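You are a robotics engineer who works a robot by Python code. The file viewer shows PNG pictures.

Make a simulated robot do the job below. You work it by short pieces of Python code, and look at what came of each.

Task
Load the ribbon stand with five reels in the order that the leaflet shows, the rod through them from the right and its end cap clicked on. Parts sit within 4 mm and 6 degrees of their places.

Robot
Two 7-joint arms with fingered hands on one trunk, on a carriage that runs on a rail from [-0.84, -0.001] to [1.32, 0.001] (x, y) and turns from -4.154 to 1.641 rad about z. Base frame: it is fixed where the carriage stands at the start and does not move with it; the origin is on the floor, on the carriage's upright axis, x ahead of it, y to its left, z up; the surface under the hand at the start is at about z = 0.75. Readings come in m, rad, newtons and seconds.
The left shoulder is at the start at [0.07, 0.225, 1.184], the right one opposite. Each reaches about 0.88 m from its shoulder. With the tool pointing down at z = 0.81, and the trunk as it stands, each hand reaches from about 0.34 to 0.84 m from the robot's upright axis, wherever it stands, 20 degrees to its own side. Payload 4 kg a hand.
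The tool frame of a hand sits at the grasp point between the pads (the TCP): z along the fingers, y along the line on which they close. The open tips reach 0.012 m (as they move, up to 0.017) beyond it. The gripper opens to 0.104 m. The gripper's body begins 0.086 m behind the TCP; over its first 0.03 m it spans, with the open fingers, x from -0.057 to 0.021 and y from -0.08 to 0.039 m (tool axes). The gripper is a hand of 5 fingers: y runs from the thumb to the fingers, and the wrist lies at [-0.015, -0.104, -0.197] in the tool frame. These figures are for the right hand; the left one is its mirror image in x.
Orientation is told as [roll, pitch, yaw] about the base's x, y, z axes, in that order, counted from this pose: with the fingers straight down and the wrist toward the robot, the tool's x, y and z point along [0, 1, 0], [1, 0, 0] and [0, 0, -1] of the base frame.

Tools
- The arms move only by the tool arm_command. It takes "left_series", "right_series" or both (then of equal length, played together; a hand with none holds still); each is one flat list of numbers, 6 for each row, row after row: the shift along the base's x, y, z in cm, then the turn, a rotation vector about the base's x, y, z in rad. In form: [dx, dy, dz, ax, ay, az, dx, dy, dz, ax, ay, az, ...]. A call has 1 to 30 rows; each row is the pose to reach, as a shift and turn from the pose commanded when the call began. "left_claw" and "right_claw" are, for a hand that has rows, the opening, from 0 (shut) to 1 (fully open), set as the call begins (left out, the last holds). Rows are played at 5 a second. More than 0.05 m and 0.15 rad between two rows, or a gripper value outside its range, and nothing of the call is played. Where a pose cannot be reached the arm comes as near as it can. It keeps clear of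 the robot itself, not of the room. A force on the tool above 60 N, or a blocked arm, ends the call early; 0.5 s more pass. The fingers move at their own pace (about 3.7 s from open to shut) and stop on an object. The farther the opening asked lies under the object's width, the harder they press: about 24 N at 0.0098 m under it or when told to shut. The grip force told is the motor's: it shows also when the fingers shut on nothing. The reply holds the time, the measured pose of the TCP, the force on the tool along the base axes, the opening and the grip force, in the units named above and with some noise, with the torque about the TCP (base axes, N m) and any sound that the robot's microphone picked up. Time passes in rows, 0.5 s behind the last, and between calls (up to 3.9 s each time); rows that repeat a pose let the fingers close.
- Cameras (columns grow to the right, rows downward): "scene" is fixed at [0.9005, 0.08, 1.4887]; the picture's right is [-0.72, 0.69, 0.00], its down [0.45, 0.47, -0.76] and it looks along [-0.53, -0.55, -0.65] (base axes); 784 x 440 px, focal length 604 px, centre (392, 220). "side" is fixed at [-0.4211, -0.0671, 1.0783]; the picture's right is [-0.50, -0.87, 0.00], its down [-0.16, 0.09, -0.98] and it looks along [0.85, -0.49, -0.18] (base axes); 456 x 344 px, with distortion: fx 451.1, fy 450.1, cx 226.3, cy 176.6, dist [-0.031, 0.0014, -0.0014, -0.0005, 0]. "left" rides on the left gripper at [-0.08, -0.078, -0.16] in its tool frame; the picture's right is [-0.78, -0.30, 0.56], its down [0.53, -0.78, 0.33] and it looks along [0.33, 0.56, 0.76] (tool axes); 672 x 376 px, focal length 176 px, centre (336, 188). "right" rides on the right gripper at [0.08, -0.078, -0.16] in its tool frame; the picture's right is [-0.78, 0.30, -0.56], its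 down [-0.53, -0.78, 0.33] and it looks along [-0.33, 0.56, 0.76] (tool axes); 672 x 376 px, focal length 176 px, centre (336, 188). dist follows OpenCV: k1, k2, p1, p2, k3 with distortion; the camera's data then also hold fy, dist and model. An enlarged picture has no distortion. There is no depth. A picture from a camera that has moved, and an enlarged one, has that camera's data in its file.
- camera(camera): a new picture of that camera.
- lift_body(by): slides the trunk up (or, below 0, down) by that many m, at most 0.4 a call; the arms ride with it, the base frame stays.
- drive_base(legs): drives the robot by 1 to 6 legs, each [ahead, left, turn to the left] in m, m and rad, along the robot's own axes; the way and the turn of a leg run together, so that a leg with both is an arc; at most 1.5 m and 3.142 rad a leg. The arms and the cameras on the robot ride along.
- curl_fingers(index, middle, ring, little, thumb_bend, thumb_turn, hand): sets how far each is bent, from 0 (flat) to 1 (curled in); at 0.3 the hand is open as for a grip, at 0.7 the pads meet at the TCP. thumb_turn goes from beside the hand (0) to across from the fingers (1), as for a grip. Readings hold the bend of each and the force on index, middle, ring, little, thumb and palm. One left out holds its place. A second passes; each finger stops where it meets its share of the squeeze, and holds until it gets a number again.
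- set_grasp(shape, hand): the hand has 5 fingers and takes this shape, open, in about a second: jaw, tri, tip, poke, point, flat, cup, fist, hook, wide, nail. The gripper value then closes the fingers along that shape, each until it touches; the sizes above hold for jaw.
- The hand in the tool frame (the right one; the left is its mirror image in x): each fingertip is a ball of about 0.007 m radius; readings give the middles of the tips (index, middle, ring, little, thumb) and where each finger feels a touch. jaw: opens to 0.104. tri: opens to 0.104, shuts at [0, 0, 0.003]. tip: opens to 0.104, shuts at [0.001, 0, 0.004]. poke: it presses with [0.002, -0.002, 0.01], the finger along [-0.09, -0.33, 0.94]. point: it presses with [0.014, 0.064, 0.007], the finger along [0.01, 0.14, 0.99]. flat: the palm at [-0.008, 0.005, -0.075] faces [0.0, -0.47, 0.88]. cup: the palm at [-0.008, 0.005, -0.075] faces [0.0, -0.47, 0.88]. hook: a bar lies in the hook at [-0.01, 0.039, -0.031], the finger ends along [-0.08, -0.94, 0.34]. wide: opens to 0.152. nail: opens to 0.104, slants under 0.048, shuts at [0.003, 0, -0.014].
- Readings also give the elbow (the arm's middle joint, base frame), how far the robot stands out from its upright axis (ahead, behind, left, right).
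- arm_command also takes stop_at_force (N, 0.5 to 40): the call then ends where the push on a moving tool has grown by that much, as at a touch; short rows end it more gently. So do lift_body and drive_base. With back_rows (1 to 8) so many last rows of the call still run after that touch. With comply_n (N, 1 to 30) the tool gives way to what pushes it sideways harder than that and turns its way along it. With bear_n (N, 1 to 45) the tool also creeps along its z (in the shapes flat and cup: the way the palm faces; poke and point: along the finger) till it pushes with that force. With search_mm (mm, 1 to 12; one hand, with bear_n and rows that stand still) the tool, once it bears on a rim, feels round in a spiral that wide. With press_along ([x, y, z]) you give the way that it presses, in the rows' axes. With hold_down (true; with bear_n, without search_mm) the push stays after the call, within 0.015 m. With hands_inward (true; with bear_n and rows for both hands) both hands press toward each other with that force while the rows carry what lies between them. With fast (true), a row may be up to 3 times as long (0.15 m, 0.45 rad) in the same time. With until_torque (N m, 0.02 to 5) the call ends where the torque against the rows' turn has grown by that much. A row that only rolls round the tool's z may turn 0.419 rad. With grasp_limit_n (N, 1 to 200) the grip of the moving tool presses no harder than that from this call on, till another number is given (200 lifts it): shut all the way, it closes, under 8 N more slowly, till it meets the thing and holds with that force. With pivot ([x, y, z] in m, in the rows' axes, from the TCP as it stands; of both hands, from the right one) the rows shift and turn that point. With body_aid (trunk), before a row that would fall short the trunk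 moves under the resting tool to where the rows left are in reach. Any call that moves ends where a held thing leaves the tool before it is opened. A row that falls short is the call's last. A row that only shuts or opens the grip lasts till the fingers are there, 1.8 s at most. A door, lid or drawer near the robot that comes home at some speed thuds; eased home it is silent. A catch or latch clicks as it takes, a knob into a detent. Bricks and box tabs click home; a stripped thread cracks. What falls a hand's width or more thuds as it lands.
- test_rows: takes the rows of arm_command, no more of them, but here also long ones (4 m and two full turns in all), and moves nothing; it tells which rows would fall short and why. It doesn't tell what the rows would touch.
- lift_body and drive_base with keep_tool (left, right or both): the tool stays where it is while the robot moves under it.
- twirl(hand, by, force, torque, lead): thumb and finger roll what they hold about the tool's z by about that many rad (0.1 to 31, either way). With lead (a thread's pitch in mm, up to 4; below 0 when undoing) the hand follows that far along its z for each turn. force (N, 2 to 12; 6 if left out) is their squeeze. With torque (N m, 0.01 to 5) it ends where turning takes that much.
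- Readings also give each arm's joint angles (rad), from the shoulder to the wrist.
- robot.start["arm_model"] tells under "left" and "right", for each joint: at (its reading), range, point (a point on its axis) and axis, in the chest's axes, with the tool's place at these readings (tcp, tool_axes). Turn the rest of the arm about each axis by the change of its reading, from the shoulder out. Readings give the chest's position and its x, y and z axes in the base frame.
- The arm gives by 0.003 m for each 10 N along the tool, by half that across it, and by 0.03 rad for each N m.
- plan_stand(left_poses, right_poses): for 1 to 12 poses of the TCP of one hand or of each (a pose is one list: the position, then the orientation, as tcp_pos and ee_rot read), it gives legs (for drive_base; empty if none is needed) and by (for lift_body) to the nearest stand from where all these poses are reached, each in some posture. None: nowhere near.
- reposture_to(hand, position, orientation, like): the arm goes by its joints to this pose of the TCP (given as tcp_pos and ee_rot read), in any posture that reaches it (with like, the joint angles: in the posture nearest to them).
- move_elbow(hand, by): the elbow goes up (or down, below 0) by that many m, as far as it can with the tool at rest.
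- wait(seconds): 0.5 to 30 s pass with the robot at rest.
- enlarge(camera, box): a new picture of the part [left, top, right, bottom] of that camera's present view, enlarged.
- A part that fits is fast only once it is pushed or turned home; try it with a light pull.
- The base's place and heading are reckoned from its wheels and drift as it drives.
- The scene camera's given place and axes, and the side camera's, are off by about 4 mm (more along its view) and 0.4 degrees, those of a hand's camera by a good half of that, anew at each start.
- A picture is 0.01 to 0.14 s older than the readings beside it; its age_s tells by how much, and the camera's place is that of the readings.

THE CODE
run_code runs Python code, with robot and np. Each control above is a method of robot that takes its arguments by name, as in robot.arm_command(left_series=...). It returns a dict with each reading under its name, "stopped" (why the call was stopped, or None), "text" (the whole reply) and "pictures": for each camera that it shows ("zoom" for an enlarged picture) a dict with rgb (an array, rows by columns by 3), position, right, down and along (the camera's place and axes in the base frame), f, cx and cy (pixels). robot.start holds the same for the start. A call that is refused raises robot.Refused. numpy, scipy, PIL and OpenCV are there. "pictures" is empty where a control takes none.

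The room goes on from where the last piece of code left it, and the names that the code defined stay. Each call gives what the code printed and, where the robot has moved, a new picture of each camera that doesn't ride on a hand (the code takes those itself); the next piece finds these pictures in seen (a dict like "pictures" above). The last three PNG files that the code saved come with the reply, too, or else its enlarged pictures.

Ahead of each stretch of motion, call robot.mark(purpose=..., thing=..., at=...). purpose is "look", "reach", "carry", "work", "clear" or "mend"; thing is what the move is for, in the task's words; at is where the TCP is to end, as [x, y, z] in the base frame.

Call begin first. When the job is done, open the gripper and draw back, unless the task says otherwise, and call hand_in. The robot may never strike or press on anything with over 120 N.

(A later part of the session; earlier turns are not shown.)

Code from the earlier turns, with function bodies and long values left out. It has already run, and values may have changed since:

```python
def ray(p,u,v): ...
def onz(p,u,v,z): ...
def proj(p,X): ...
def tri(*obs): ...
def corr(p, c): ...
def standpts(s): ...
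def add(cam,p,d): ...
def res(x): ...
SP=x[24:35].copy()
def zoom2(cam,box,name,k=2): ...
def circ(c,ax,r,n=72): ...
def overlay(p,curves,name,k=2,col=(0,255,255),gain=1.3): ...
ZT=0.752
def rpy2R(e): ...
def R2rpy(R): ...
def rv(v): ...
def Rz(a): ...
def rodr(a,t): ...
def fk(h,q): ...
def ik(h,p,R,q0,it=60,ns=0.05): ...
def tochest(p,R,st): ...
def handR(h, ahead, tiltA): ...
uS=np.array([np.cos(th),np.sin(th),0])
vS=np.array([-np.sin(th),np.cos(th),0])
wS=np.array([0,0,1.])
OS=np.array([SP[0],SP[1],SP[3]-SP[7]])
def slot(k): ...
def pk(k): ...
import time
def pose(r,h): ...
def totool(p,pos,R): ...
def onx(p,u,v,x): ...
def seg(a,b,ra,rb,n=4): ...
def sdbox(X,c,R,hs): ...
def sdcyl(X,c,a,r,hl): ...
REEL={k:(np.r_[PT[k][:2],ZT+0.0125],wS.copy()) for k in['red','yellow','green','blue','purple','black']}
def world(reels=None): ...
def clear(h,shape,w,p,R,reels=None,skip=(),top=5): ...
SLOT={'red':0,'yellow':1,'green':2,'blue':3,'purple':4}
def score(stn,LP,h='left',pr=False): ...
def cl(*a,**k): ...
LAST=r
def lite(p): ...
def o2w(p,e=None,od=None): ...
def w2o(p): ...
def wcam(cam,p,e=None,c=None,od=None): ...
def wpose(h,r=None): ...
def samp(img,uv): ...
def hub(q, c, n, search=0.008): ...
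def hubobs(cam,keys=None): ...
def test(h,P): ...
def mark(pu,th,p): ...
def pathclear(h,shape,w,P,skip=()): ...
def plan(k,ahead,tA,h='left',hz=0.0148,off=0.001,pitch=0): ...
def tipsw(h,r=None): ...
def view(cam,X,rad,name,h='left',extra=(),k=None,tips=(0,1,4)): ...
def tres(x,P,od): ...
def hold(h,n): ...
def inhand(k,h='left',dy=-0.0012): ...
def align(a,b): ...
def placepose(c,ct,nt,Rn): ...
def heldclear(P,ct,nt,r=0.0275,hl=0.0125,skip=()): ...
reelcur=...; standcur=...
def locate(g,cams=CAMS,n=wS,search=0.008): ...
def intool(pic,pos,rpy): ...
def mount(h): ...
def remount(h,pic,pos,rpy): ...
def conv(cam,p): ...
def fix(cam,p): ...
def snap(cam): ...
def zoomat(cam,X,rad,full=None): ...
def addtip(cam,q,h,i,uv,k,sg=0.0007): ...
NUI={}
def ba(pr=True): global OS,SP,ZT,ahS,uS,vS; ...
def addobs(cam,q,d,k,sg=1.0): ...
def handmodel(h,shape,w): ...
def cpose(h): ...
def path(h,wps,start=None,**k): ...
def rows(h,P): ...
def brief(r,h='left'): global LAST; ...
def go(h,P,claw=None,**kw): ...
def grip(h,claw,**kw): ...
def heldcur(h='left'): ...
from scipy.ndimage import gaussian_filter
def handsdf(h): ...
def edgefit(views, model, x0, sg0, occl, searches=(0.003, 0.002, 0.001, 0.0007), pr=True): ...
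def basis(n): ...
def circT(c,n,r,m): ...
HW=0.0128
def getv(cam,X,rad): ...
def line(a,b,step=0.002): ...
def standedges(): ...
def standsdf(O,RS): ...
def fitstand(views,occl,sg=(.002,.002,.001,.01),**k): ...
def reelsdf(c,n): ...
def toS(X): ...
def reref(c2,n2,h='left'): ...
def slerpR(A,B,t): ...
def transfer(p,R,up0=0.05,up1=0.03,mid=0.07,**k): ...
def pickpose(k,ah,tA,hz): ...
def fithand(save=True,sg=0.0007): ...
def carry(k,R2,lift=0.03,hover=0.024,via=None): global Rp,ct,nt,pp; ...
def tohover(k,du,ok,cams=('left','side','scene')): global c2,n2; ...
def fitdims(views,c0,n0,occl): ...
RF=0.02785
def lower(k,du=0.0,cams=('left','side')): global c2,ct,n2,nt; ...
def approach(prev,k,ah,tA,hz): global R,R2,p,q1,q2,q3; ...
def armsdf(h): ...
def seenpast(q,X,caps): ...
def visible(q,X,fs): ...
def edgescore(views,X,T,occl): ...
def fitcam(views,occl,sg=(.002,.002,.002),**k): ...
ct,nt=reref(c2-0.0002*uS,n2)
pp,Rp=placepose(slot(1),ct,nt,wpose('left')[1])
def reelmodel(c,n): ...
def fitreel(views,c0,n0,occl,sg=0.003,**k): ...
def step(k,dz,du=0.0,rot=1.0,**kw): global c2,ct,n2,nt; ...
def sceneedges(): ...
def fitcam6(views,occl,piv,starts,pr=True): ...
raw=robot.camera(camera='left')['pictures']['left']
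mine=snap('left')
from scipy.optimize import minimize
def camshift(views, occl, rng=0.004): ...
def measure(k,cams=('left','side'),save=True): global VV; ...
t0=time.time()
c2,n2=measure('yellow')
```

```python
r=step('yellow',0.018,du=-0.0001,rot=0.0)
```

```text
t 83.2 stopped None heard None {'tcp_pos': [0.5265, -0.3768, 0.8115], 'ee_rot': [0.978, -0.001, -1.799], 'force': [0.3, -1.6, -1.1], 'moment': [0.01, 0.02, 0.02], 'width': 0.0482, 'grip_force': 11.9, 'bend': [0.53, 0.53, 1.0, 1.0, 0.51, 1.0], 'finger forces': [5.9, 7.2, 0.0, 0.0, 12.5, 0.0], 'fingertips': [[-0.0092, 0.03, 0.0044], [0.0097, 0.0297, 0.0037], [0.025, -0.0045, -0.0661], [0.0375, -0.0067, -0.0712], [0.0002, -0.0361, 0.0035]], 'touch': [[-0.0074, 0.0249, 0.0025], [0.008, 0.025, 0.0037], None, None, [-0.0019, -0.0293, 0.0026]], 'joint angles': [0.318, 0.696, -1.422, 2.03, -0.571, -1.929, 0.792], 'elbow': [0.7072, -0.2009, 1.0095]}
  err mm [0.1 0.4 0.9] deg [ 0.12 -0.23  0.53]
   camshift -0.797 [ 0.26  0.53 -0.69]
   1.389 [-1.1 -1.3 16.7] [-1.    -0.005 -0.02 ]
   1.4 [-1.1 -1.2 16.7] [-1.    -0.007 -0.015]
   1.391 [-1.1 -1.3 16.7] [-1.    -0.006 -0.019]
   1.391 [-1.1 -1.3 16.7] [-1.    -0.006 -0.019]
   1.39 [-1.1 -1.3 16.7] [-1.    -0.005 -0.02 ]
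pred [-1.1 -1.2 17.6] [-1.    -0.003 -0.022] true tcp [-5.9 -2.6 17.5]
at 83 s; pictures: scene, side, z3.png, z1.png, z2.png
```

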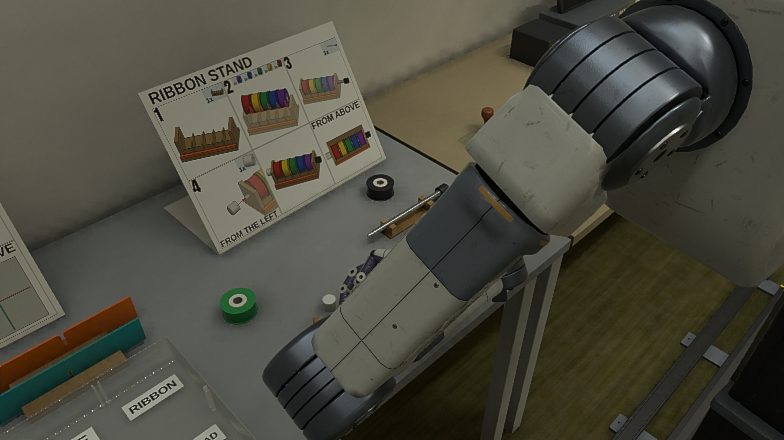

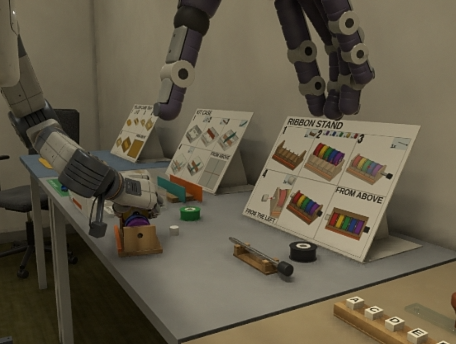

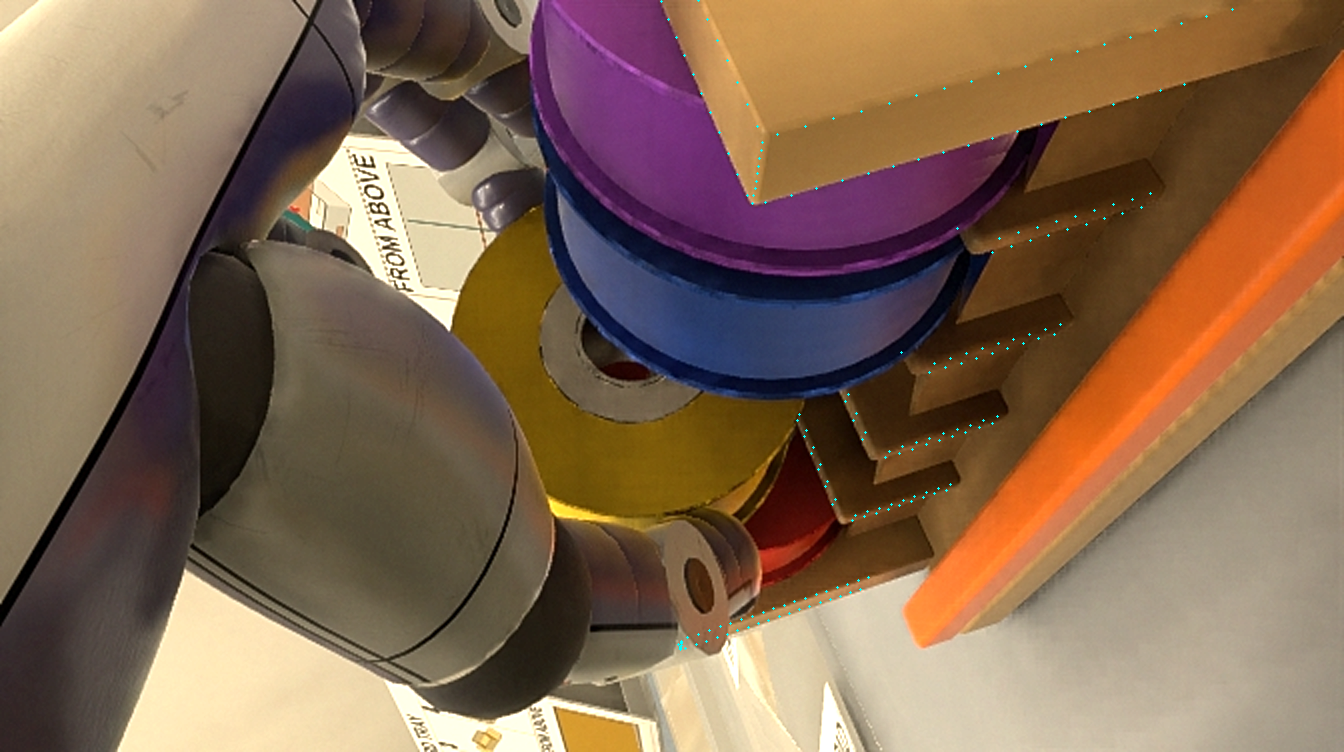

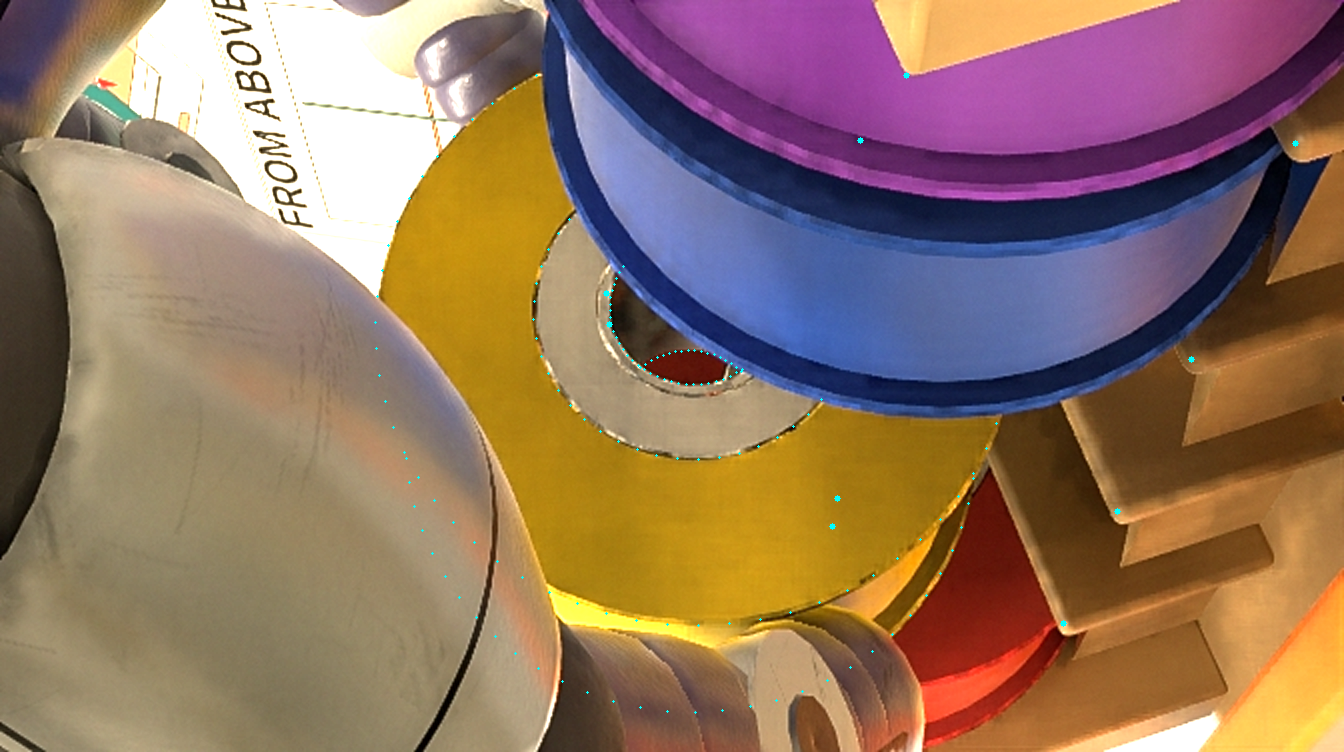

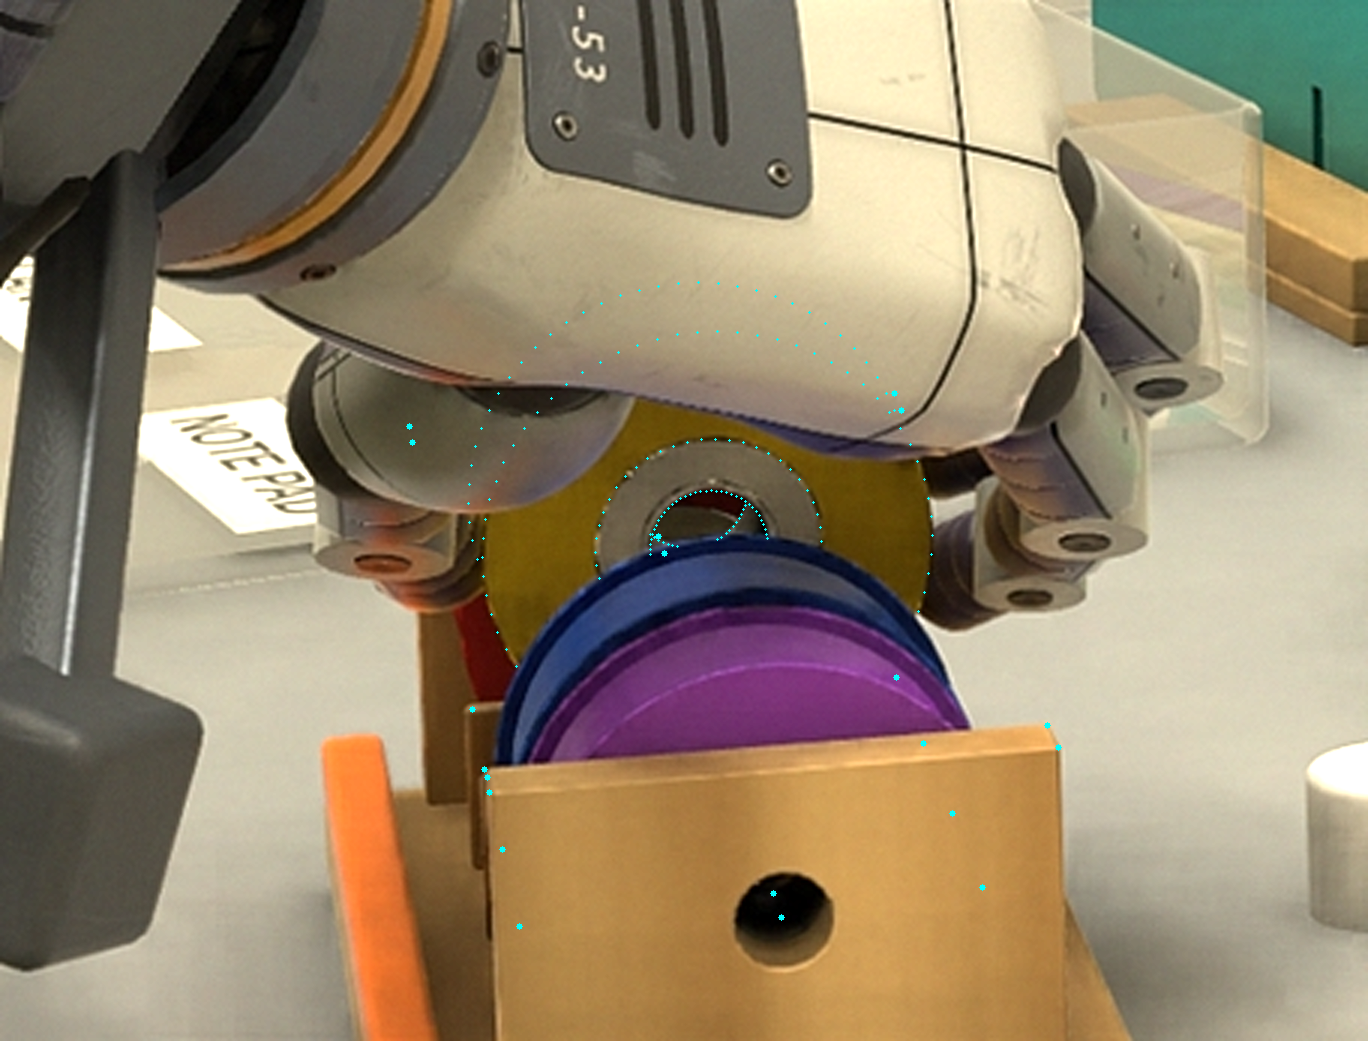

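```python
ct,nt=reref(c2,n2);pc,Rc=cpose('left');d=0.0005*uS+0.0007*vS
mark('carry','yellow reel',pc+d-[0,0,0.0145])
w=(pc+d-[0,0,0.0015],Rc)
r=go('left',[w]+path('left',[(pc+d+0.0003*uS-[0,0,0.0145],Rc)],vs=0.003,start=w),stop_at_force=2.5)
c2,n2=measure('yellow')
```

```text
t 85.0 stopped None heard None {'tcp_pos': [0.5281, -0.3778, 0.798], 'ee_rot': [0.978, -0.001, -1.799], 'force': [0.1, 0.8, -0.2], 'moment': [0.03, 0.0, 0.02], 'width': 0.0482, 'grip_force': 12.0, 'bend': [0.53, 0.53, 1.0, 1.0, 0.51, 1.0], 'finger forces': [5.7, 7.2, 0.0, 0.0, 12.5, 0.0], 'fingertips': [[-0.0092, 0.03, 0.0044], [0.0097, 0.0297, 0.0037], [0.025, -0.0045, -0.0661], [0.0375, -0.0067, -0.0712], [0.0002, -0.0361, 0.0035]], 'touch': [[-0.0084, 0.0255, 0.0031], [0.0088, 0.0255, 0.0039], None, None, [-0.001, -0.0297, 0.0034]], 'joint angles': [0.201, 0.67, -1.3, 1.984, -0.649, -1.847, 0.744], 'elbow': [0.7049, -0.1751, 1.0009]}
  err mm [ 0.7 -1.1  1.9] deg [ 0.12 -0.23  0.53]
   camshift -0.793 [ 1.06 -0.58  0.68]
   1.299 [ 4.9 -1.3  2.4] [-0.998 -0.025 -0.065]
   1.242 [ 0.6 -1.9  2.7] [-0.996  0.084 -0.014]
   1.142 [ 2.6 -1.7  3.2] [-0.994  0.04  -0.102]
   1.203 [ 1.1 -1.7  3.1] [-0.997  0.066 -0.051]
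   1.134 [ 1.2 -1.7  3.3] [-0.997  0.059 -0.04 ]
pred [ 0.7 -1.8  3.2] [-1.    -0.007 -0.015] true tcp [-4.9 -2.1  2.7]
at 85 s; pictures: scene, side, z3.png, z1.png, z2.png
```

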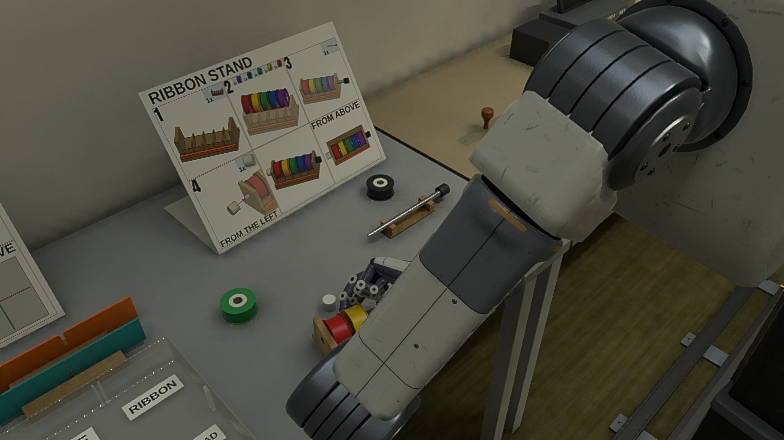

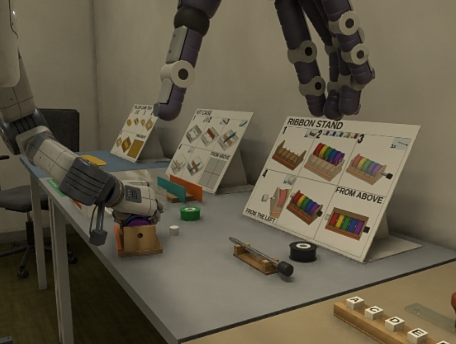

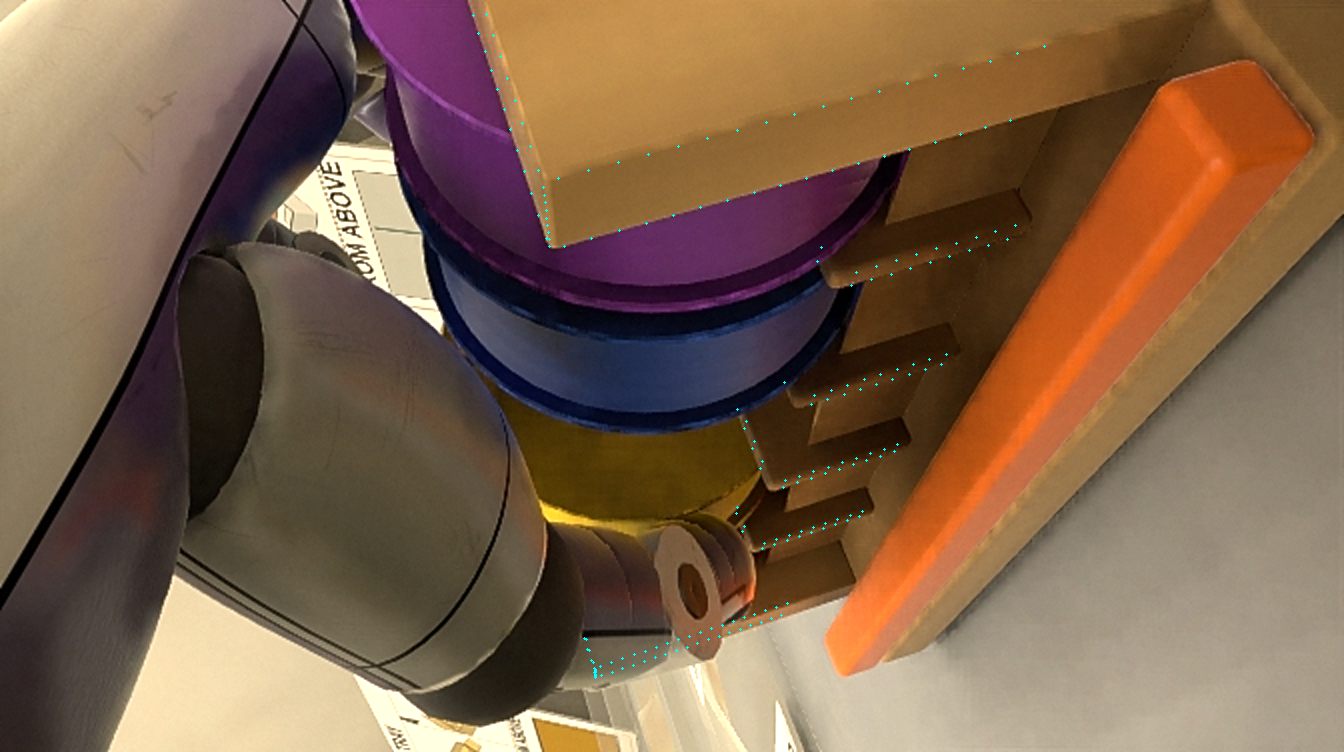

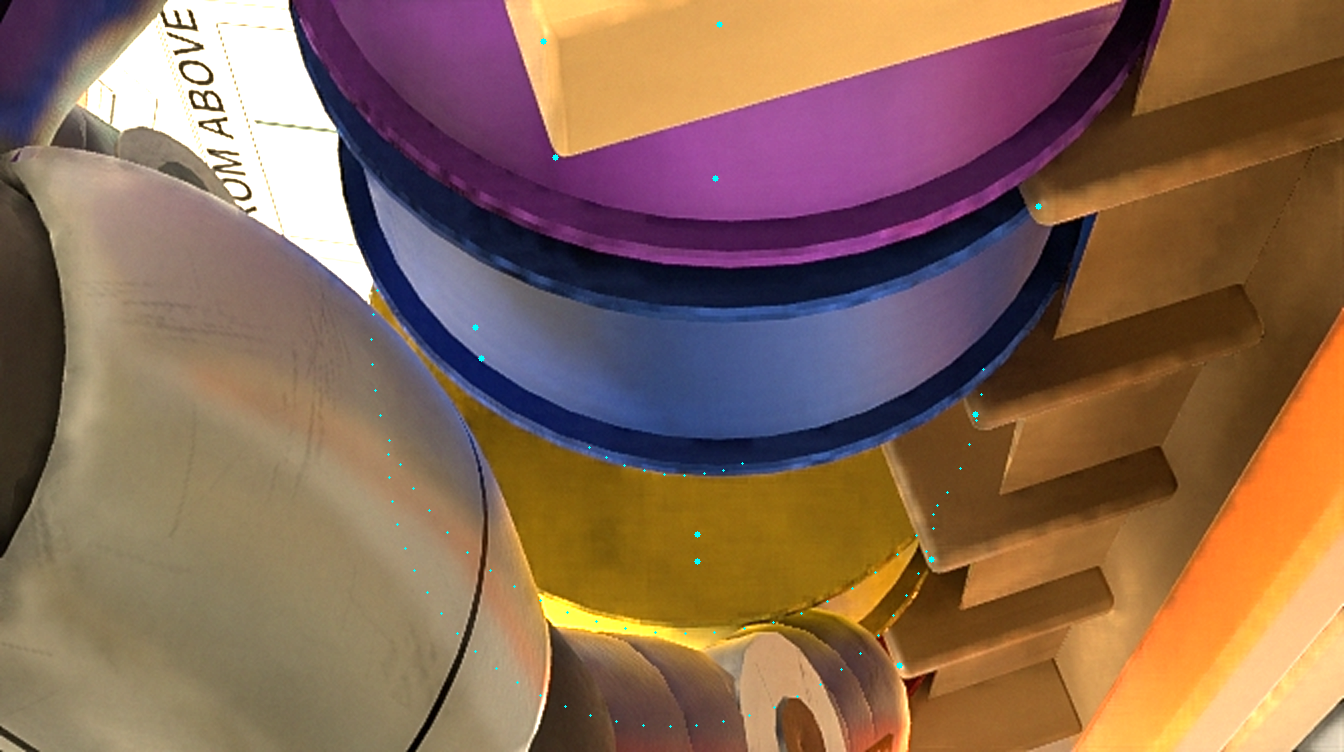

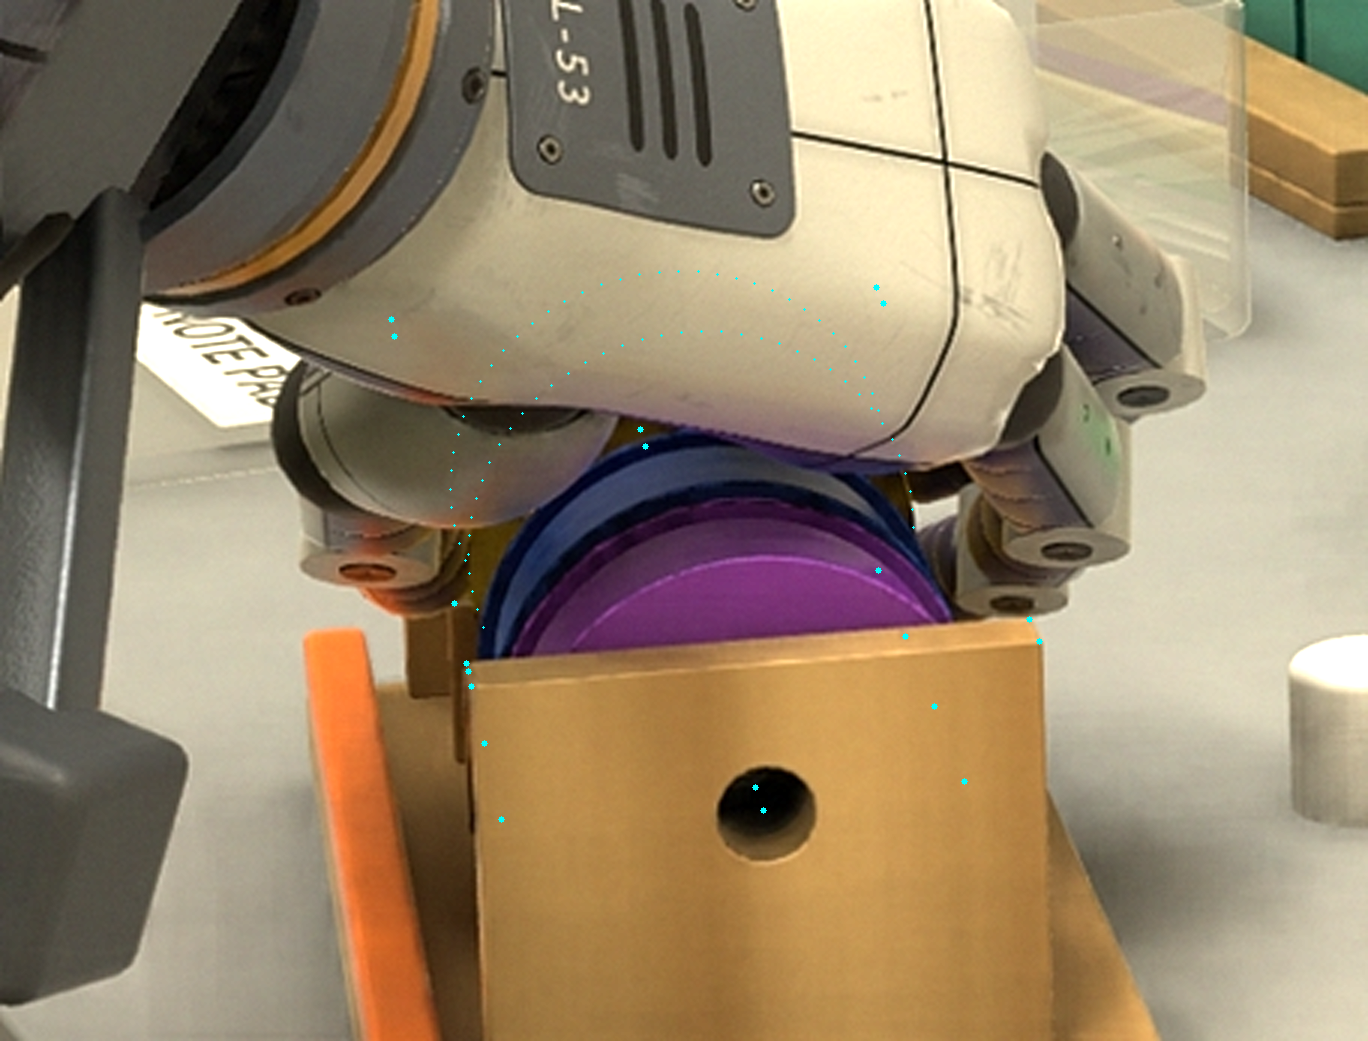

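```python
REEL['yellow']=(slot(1),uS.copy())
p,R,R2=pickpose('green',-52,44,0.0125)
P=transfer(p,R);c_=pathclear('left','tri',0.07,P);print(len(P),c_);t=test('left',P+[(p,R)])
if 'every row is in reach' in t['text'] and c_[0][0]>3:
    pc,Rc=cpose('left');mark('clear','yellow reel',pc+[0,0,0.04]);r=grip('left',0.68)
    mark('reach','green reel',p);r=go('left',P)
    hubobs('left',['green']);ba(False);print(list(NUI.items())[-1])
    cur=reelcur(*REEL['green']);X=wpose('left')[0]-[0,0,0.015]
    q2=view('side',X,0.06,'z2.png',extra=cur);q3=view('left',X,0.06,'z3.png',extra=cur)
    q1=view('scene',OS,0.08,'z1.png',extra=reelcur(*REEL['yellow'])+standcur())
```

```text
16 [(9.4, 'yellow', 'thtip', 0), (13.1, 'green', 'midtip', 15), (14.5, 'blue', 'idx', 0), (18.4, 'red', 'thtip', 5), (19.9, 'purple', 'thumb', 0)]
17 rows: every row is in reach
left fingertips at the last pose, as now bent (base frame): [[0.638, -0.585, 0.772], [0.648, -0.577, 0.759], [0.675, -0.514, 0.799], [0.683, -0.505, 0.794], [0.604, -0.529, 0.767]]
t 86.3 stopped None heard None {'tcp_pos': [0.5282, -0.3777, 0.7981], 'ee_rot': [0.978, -0.001, -1.799], 'force': [0.4, -0.3, -0.4], 'mean force': [0.0, 0.12, -0.09], 'moment': [0.03, -0.01, -0.03], 'width': 0.0712, 'grip_force': 0.1, 'bend': [0.43, 0.43, 0.96, 0.97, 0.42, 0.99], 'finger forces': [0.0, 0.0, 0.1, 0.0, 0.0, 0.0], 'fingertips': [[-0.0089, 0.0422, 0.004], [0.009, 0.0412, 0.0041], [0.0254, -0.0061, -0.0577], [0.0374, -0.0072, -0.0631], [-0.0003, -0.0442, 0.0024]], 'joint angles': [0.201, 0.67, -1.3, 1.984, -0.649, -1.848, 0.744], 'elbow': [0.7049, -0.1751, 1.0009]}
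  err mm [ 0.8 -1.   2. ] deg [ 0.12 -0.23  0.53]
t 90.2 stopped None heard None {'tcp_pos': [0.6254, -0.5573, 0.7987], 'ee_rot': [-0.769, 0.002, -0.912], 'force': [0.2, -0.4, 0.1], 'moment': [0.0, 0.01, -0.04], 'width': 0.0712, 'grip_force': 0.0, 'bend': [0.43, 0.43, 0.95, 0.96, 0.42, 0.99], 'finger forces': [0.0, 0.0, 0.0, 0.0, 0.0, 0.0], 'fingertips': [[-0.0089, 0.0422, 0.004], [0.009, 0.0412, 0.0041], [0.0253, -0.0069, -0.0549], [0.0363, -0.008, -0.0628], [-0.0003, -0.0442, 0.0024]], 'joint angles': [-0.194, 0.829, -0.222, 1.665, 0.22, -0.393, 1.667], 'elbow': [0.762, -0.0937, 1.035]}
  err mm [-0.9 -0.7  1.8] deg [ 0.05  0.12 -0.17]
left green [0.8 0.  0. ] 13.87
(('left', 0.6254, -0.5573, 0.7987), array([-0.0006, -0.    , -0.    ]))
at 90 s; pictures: scene, side, z2.png, z3.png, z1.png
```

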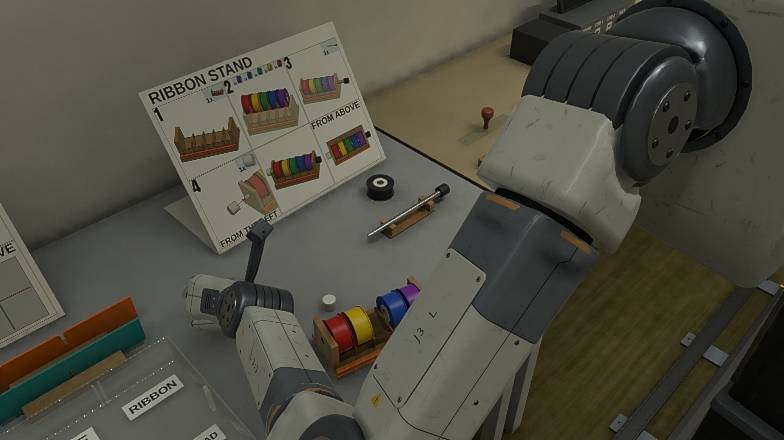

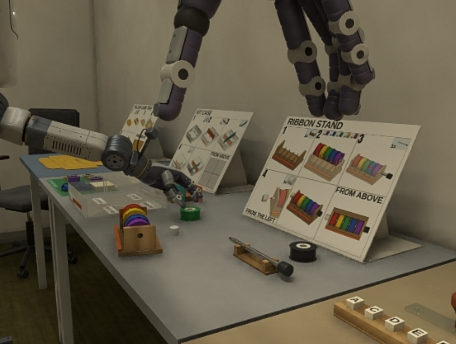

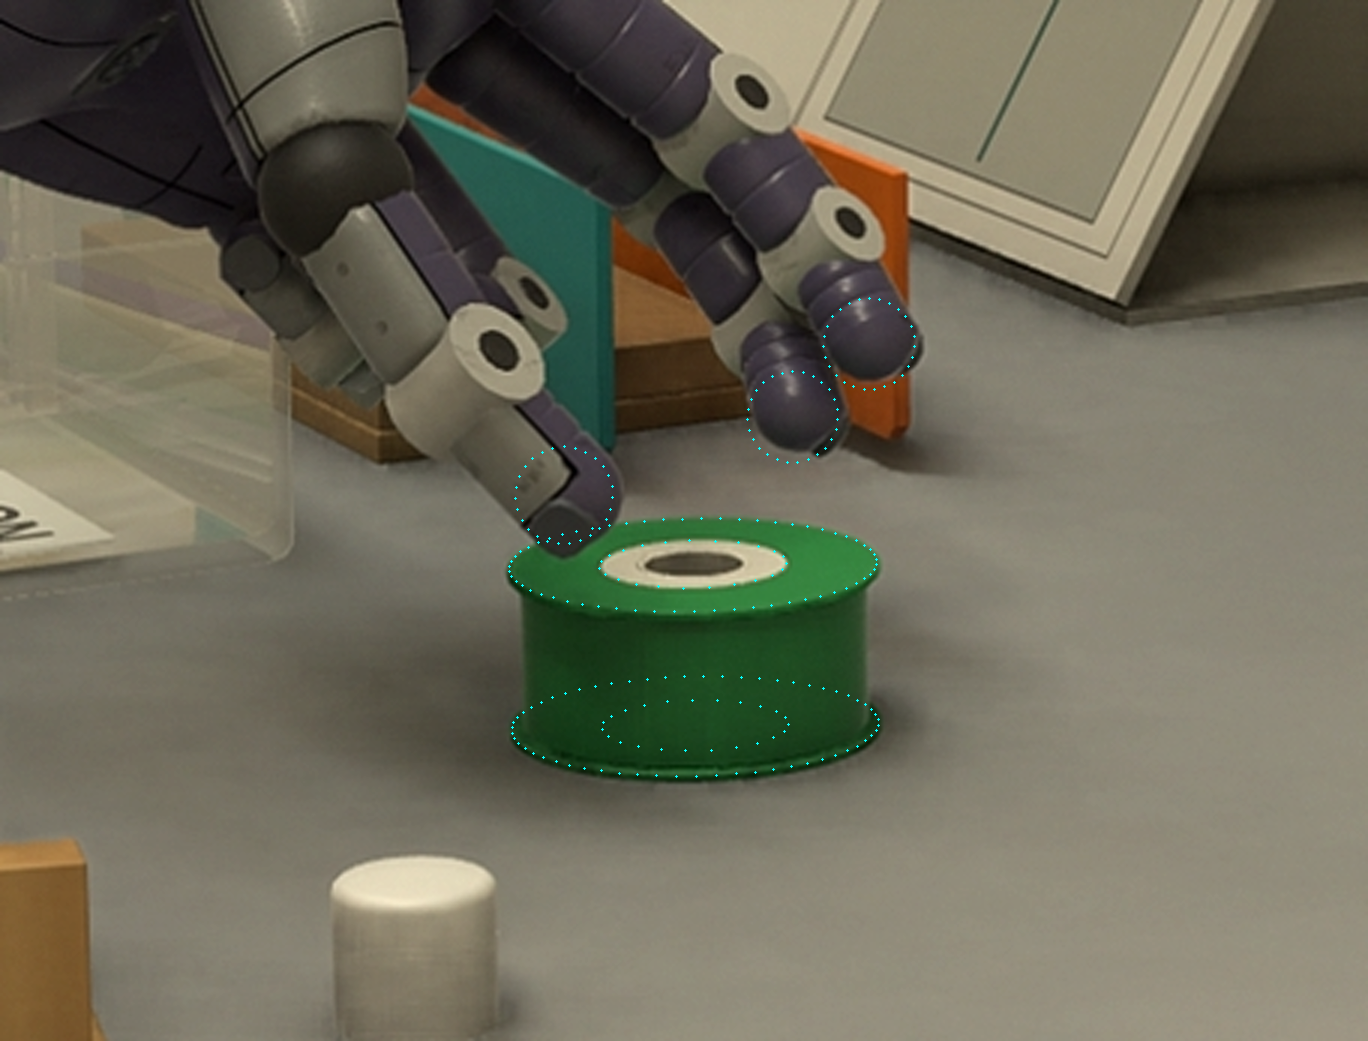

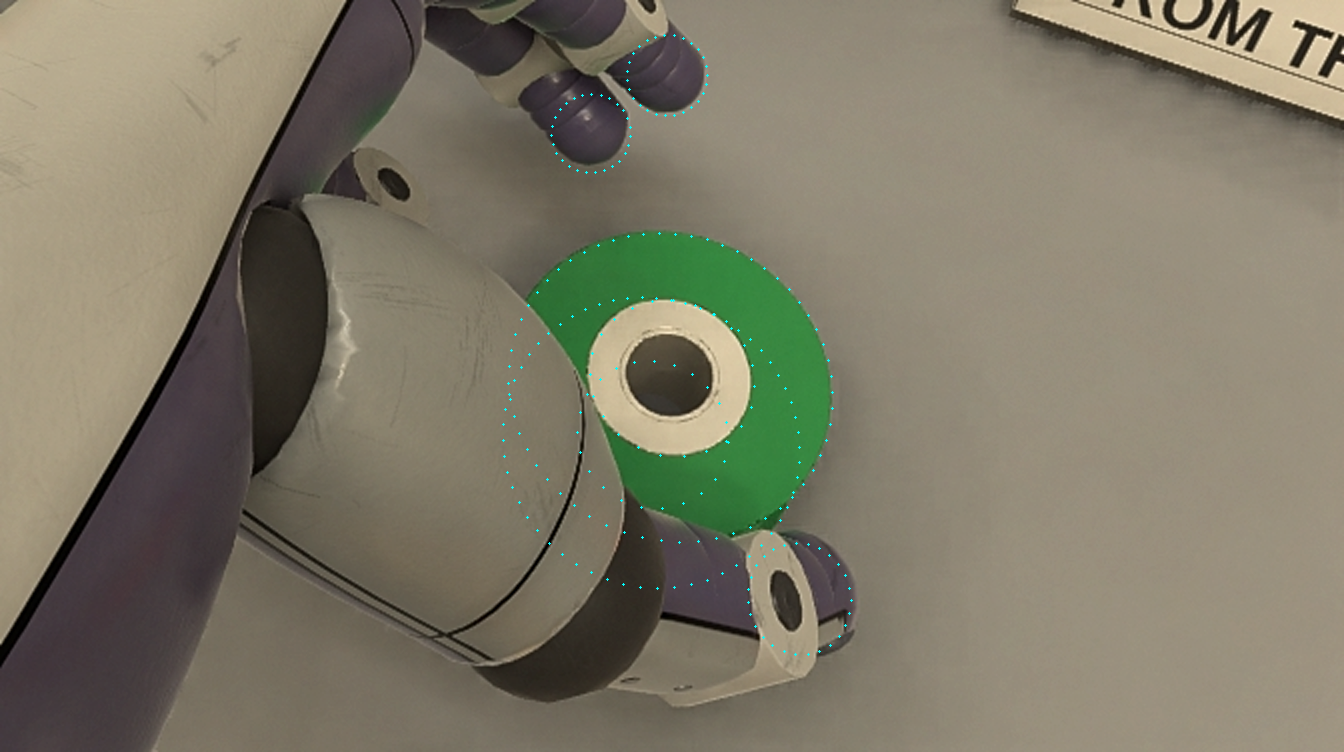

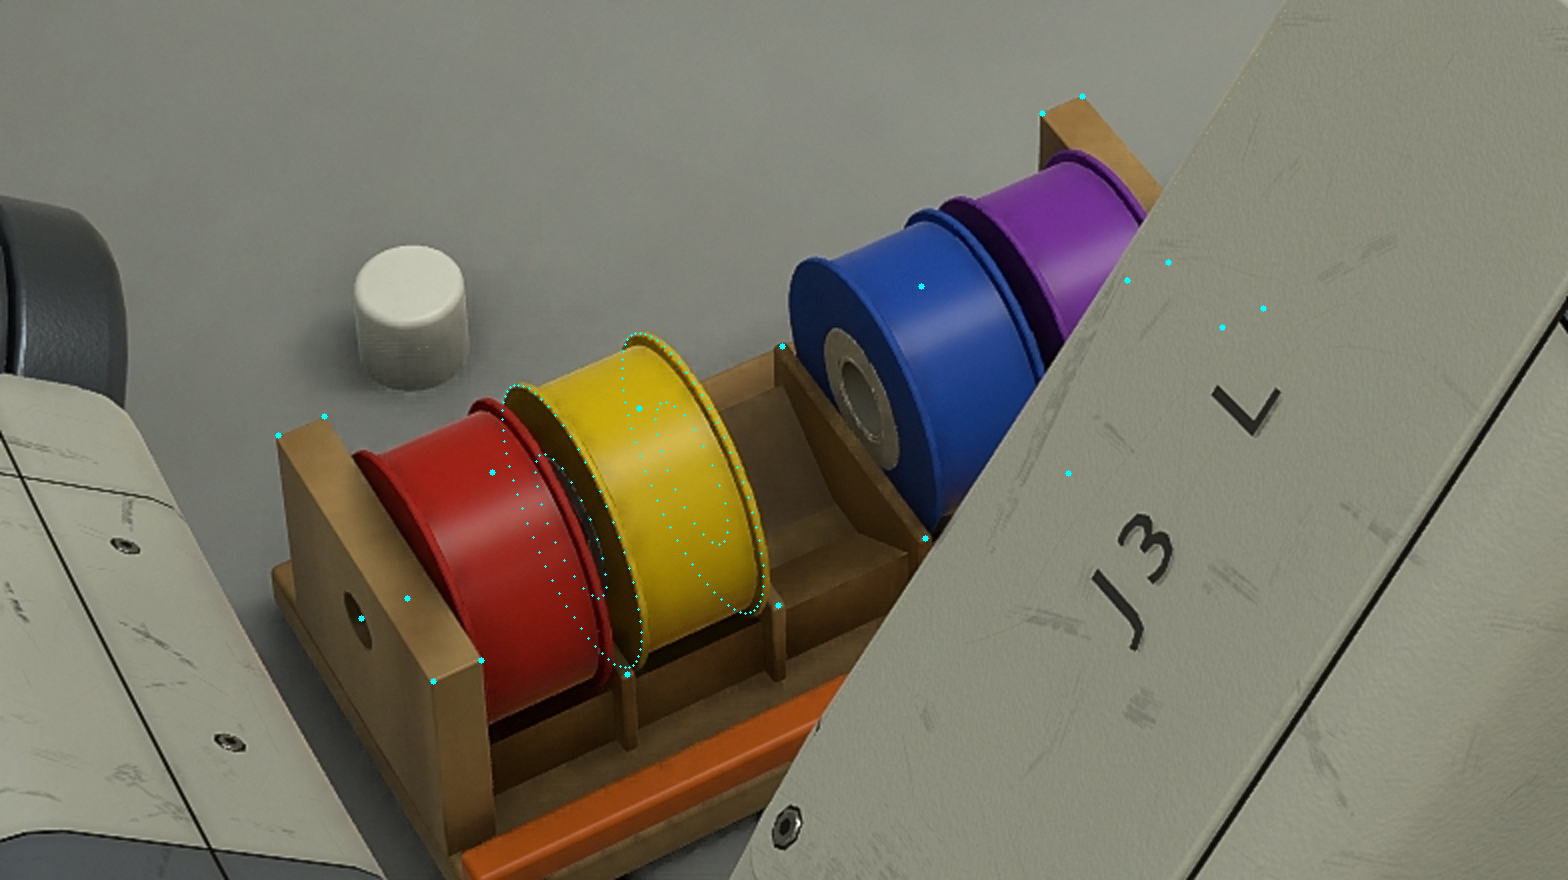

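```python
def fithand(save=True):
    p,R=wpose('left');q=getv('left',p,0.04);c0=p+R@ct;n0=R@nt;a,b=basis(n0)
    d=c0-q['position'];d/=np.linalg.norm(d);e1,e2=basis(d)
    def un(x): n=n0+x[3]*a+x[4]*b;return c0+x[0]*d+x[1]*e1+x[2]*e2,n/np.linalg.norm(n)
    c,n=un(edgefit([q],lambda x:reelmodel(*un(x)),np.zeros(5),np.r_[0.0002,.003,.003,.1,.1],[handsdf('left')]))
    if save: overlay(q,reelcur(c,n)+[circ(t,t-q['position'],0.007,28) for t in tipsw('left')[[0,1,4]]],'z3.png')
    c,n=R.T@(c-p),R.T@n;T=np.array(LAST['left_fingertips'])[[0,1,4]]-c;e=np.cross(n,[0,1,0])
    print('ct',c,'nt',n,'tips n',(T@n*1000).round(1),'e',(T@e*1000).round(1));return c,n,T@n
p,R,R2=pickpose('green',-52,44,0.012);p=p+[0.0012,0.0008,0]
r=go('left',path('left',[(p,R)],vs=0.012))
r=grip('left',0.0,grasp_limit_n=12)
ct,nt=inhand('green',dy=0);ct,nt,tn=fithand()
if abs(tn).max()<0.0085:
    ok=carry('green',R2,lift=0.03)
    p0,Ra=cpose('left')
    P=path('left',[(np.r_[(p0+(pp-p0)*0.25)[:2],ZT+0.075],slerpR(Ra,Rp,0.4)),(np.r_[(p0+(pp-p0)*0.75)[:2],pp[2]+0.06],slerpR(Ra,Rp,0.94)),(pp+[0,0,0.057]-0.003*vS,Rp),(pp+[0,0,0.027],Rp)],va=0.1,vs=0.025)
    c_=pathclear('left','tri',0.05,P);h_=heldclear(P,ct,nt);print(len(P),c_,h_);t=test('left',P+[(pp,Rp)])
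    if ok and 'every row is in reach' in t['text'] and c_[0][0]>3 and h_[0][0]>3:
        r=go('left',P);c2,n2=measure('green');q1=view('scene',c2,0.05,'z3.png',extra=[circ(c2+s*n2,n2,RF,80) for s in(-HW,HW)]+standcur())
```

```text
t 91.5 stopped None heard None {'tcp_pos': [0.6272, -0.5558, 0.7689], 'ee_rot': [-0.767, 0.002, -0.916], 'force': [0.0, 0.4, -0.3], 'moment': [0.03, -0.03, -0.03], 'width': 0.0712, 'grip_force': 0.1, 'bend': [0.43, 0.43, 0.95, 0.96, 0.42, 0.99], 'finger forces': [0.0, 0.1, 0.0, 0.1, 0.0, 0.1], 'fingertips': [[-0.0089, 0.0422, 0.004], [0.009, 0.0412, 0.0041], [0.0253, -0.0069, -0.0549], [0.0363, -0.008, -0.0628], [-0.0003, -0.0442, 0.0024]], 'joint angles': [-0.171, 0.775, -0.246, 1.566, 0.197, -0.323, 1.639], 'elbow': [0.749, -0.094, 1.021]}
  err mm [-0.5  0.   2.5] deg [ 0.12  0.03 -0.41]
t 93.3 stopped None heard None {'tcp_pos': [0.6273, -0.5559, 0.7689], 'ee_rot': [-0.766, 0.001, -0.913], 'force': [-0.5, -0.2, -0.5], 'mean force': [-0.09, 0.21, 0.15], 'moment': [0.0, 0.03, -0.01], 'width': 0.0484, 'grip_force': 12.2, 'bend': [0.52, 0.52, 0.99, 1.0, 0.5, 1.0], 'finger forces': [5.8, 5.7, 0.0, 0.1, 11.4, 0.0], 'fingertips': [[-0.01, 0.0308, 0.0045], [0.0089, 0.0299, 0.0036], [0.0249, -0.0066, -0.0609], [0.035, -0.007, -0.0671], [-0.0001, -0.0351, 0.0028]], 'touch': [[-0.0073, 0.026, 0.0038], [0.0076, 0.0257, 0.0038], None, None, [-0.0014, -0.0288, 0.004]], 'joint angles': [-0.171, 0.777, -0.246, 1.566, 0.197, -0.323, 1.639], 'elbow': [0.749, -0.094, 1.021]}
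  err mm [-0.4 -0.1  2.5] deg [ 0.11 -0.05 -0.23]
  fit [182] inl 0.97 dx(mm,mrad) [-0.1 -0.5 -0.5 -1.6  3.5]
ct [ 0.0018 -0.0013  0.0052] nt [-0.6952  0.0018 -0.7188] tips n [ 8.8 -3.7  3. ] e [-8.1  6.2  0.2]
at 93 s; pictures: scene, side, z3.png
```

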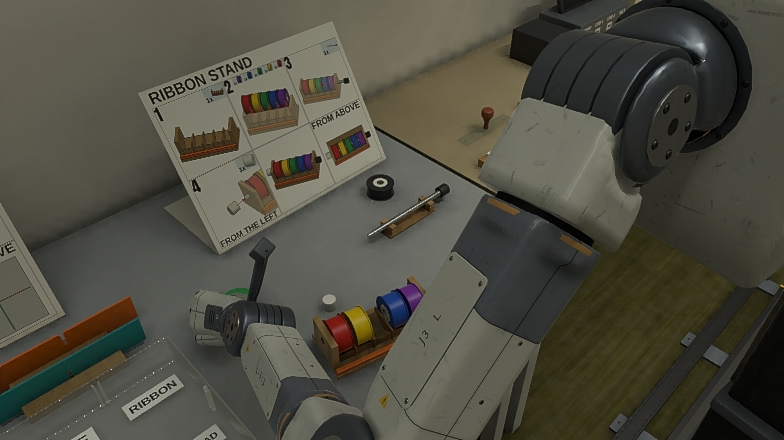

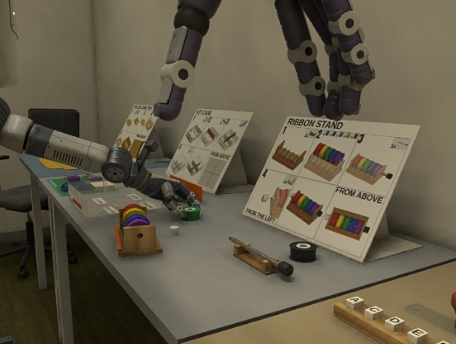

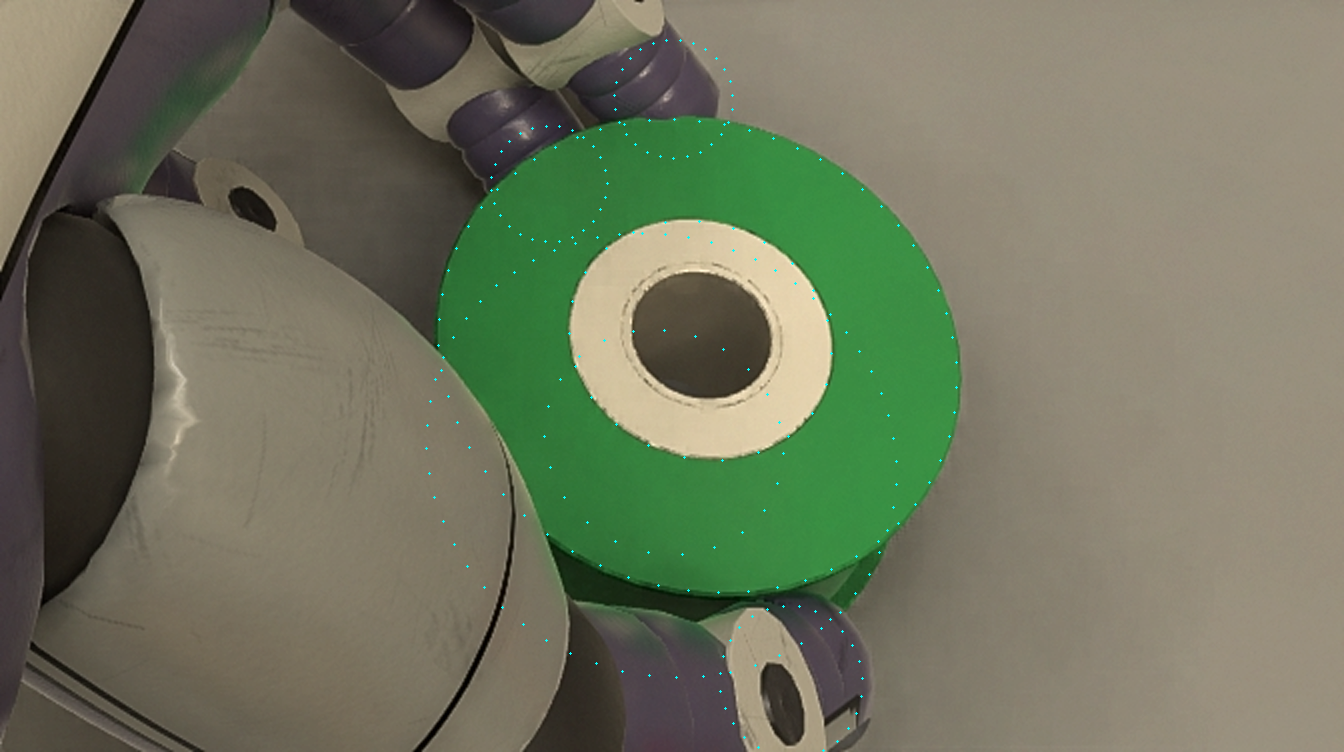

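```python
q2=view('side',wpose('left')[0],0.045,'z2.png',extra=heldcur())
p,R=wpose('left');q3=getv('left',p,0.04)
c,n=fitreel([q3],p+R@ct,R@nt,[handsdf('left')]);print(R.T@(c-p),(c-p)[2],(R@ct)[2])
```

```text
fit [183] inl 0.96 dx(mm,mrad) [ 0.   0.4  0.6 -3.   8. ]
[ 0.0016 -0.0017  0.0046] -0.00442750872163411 -0.00499095046843412
at 93 s; pictures: z2.png
```

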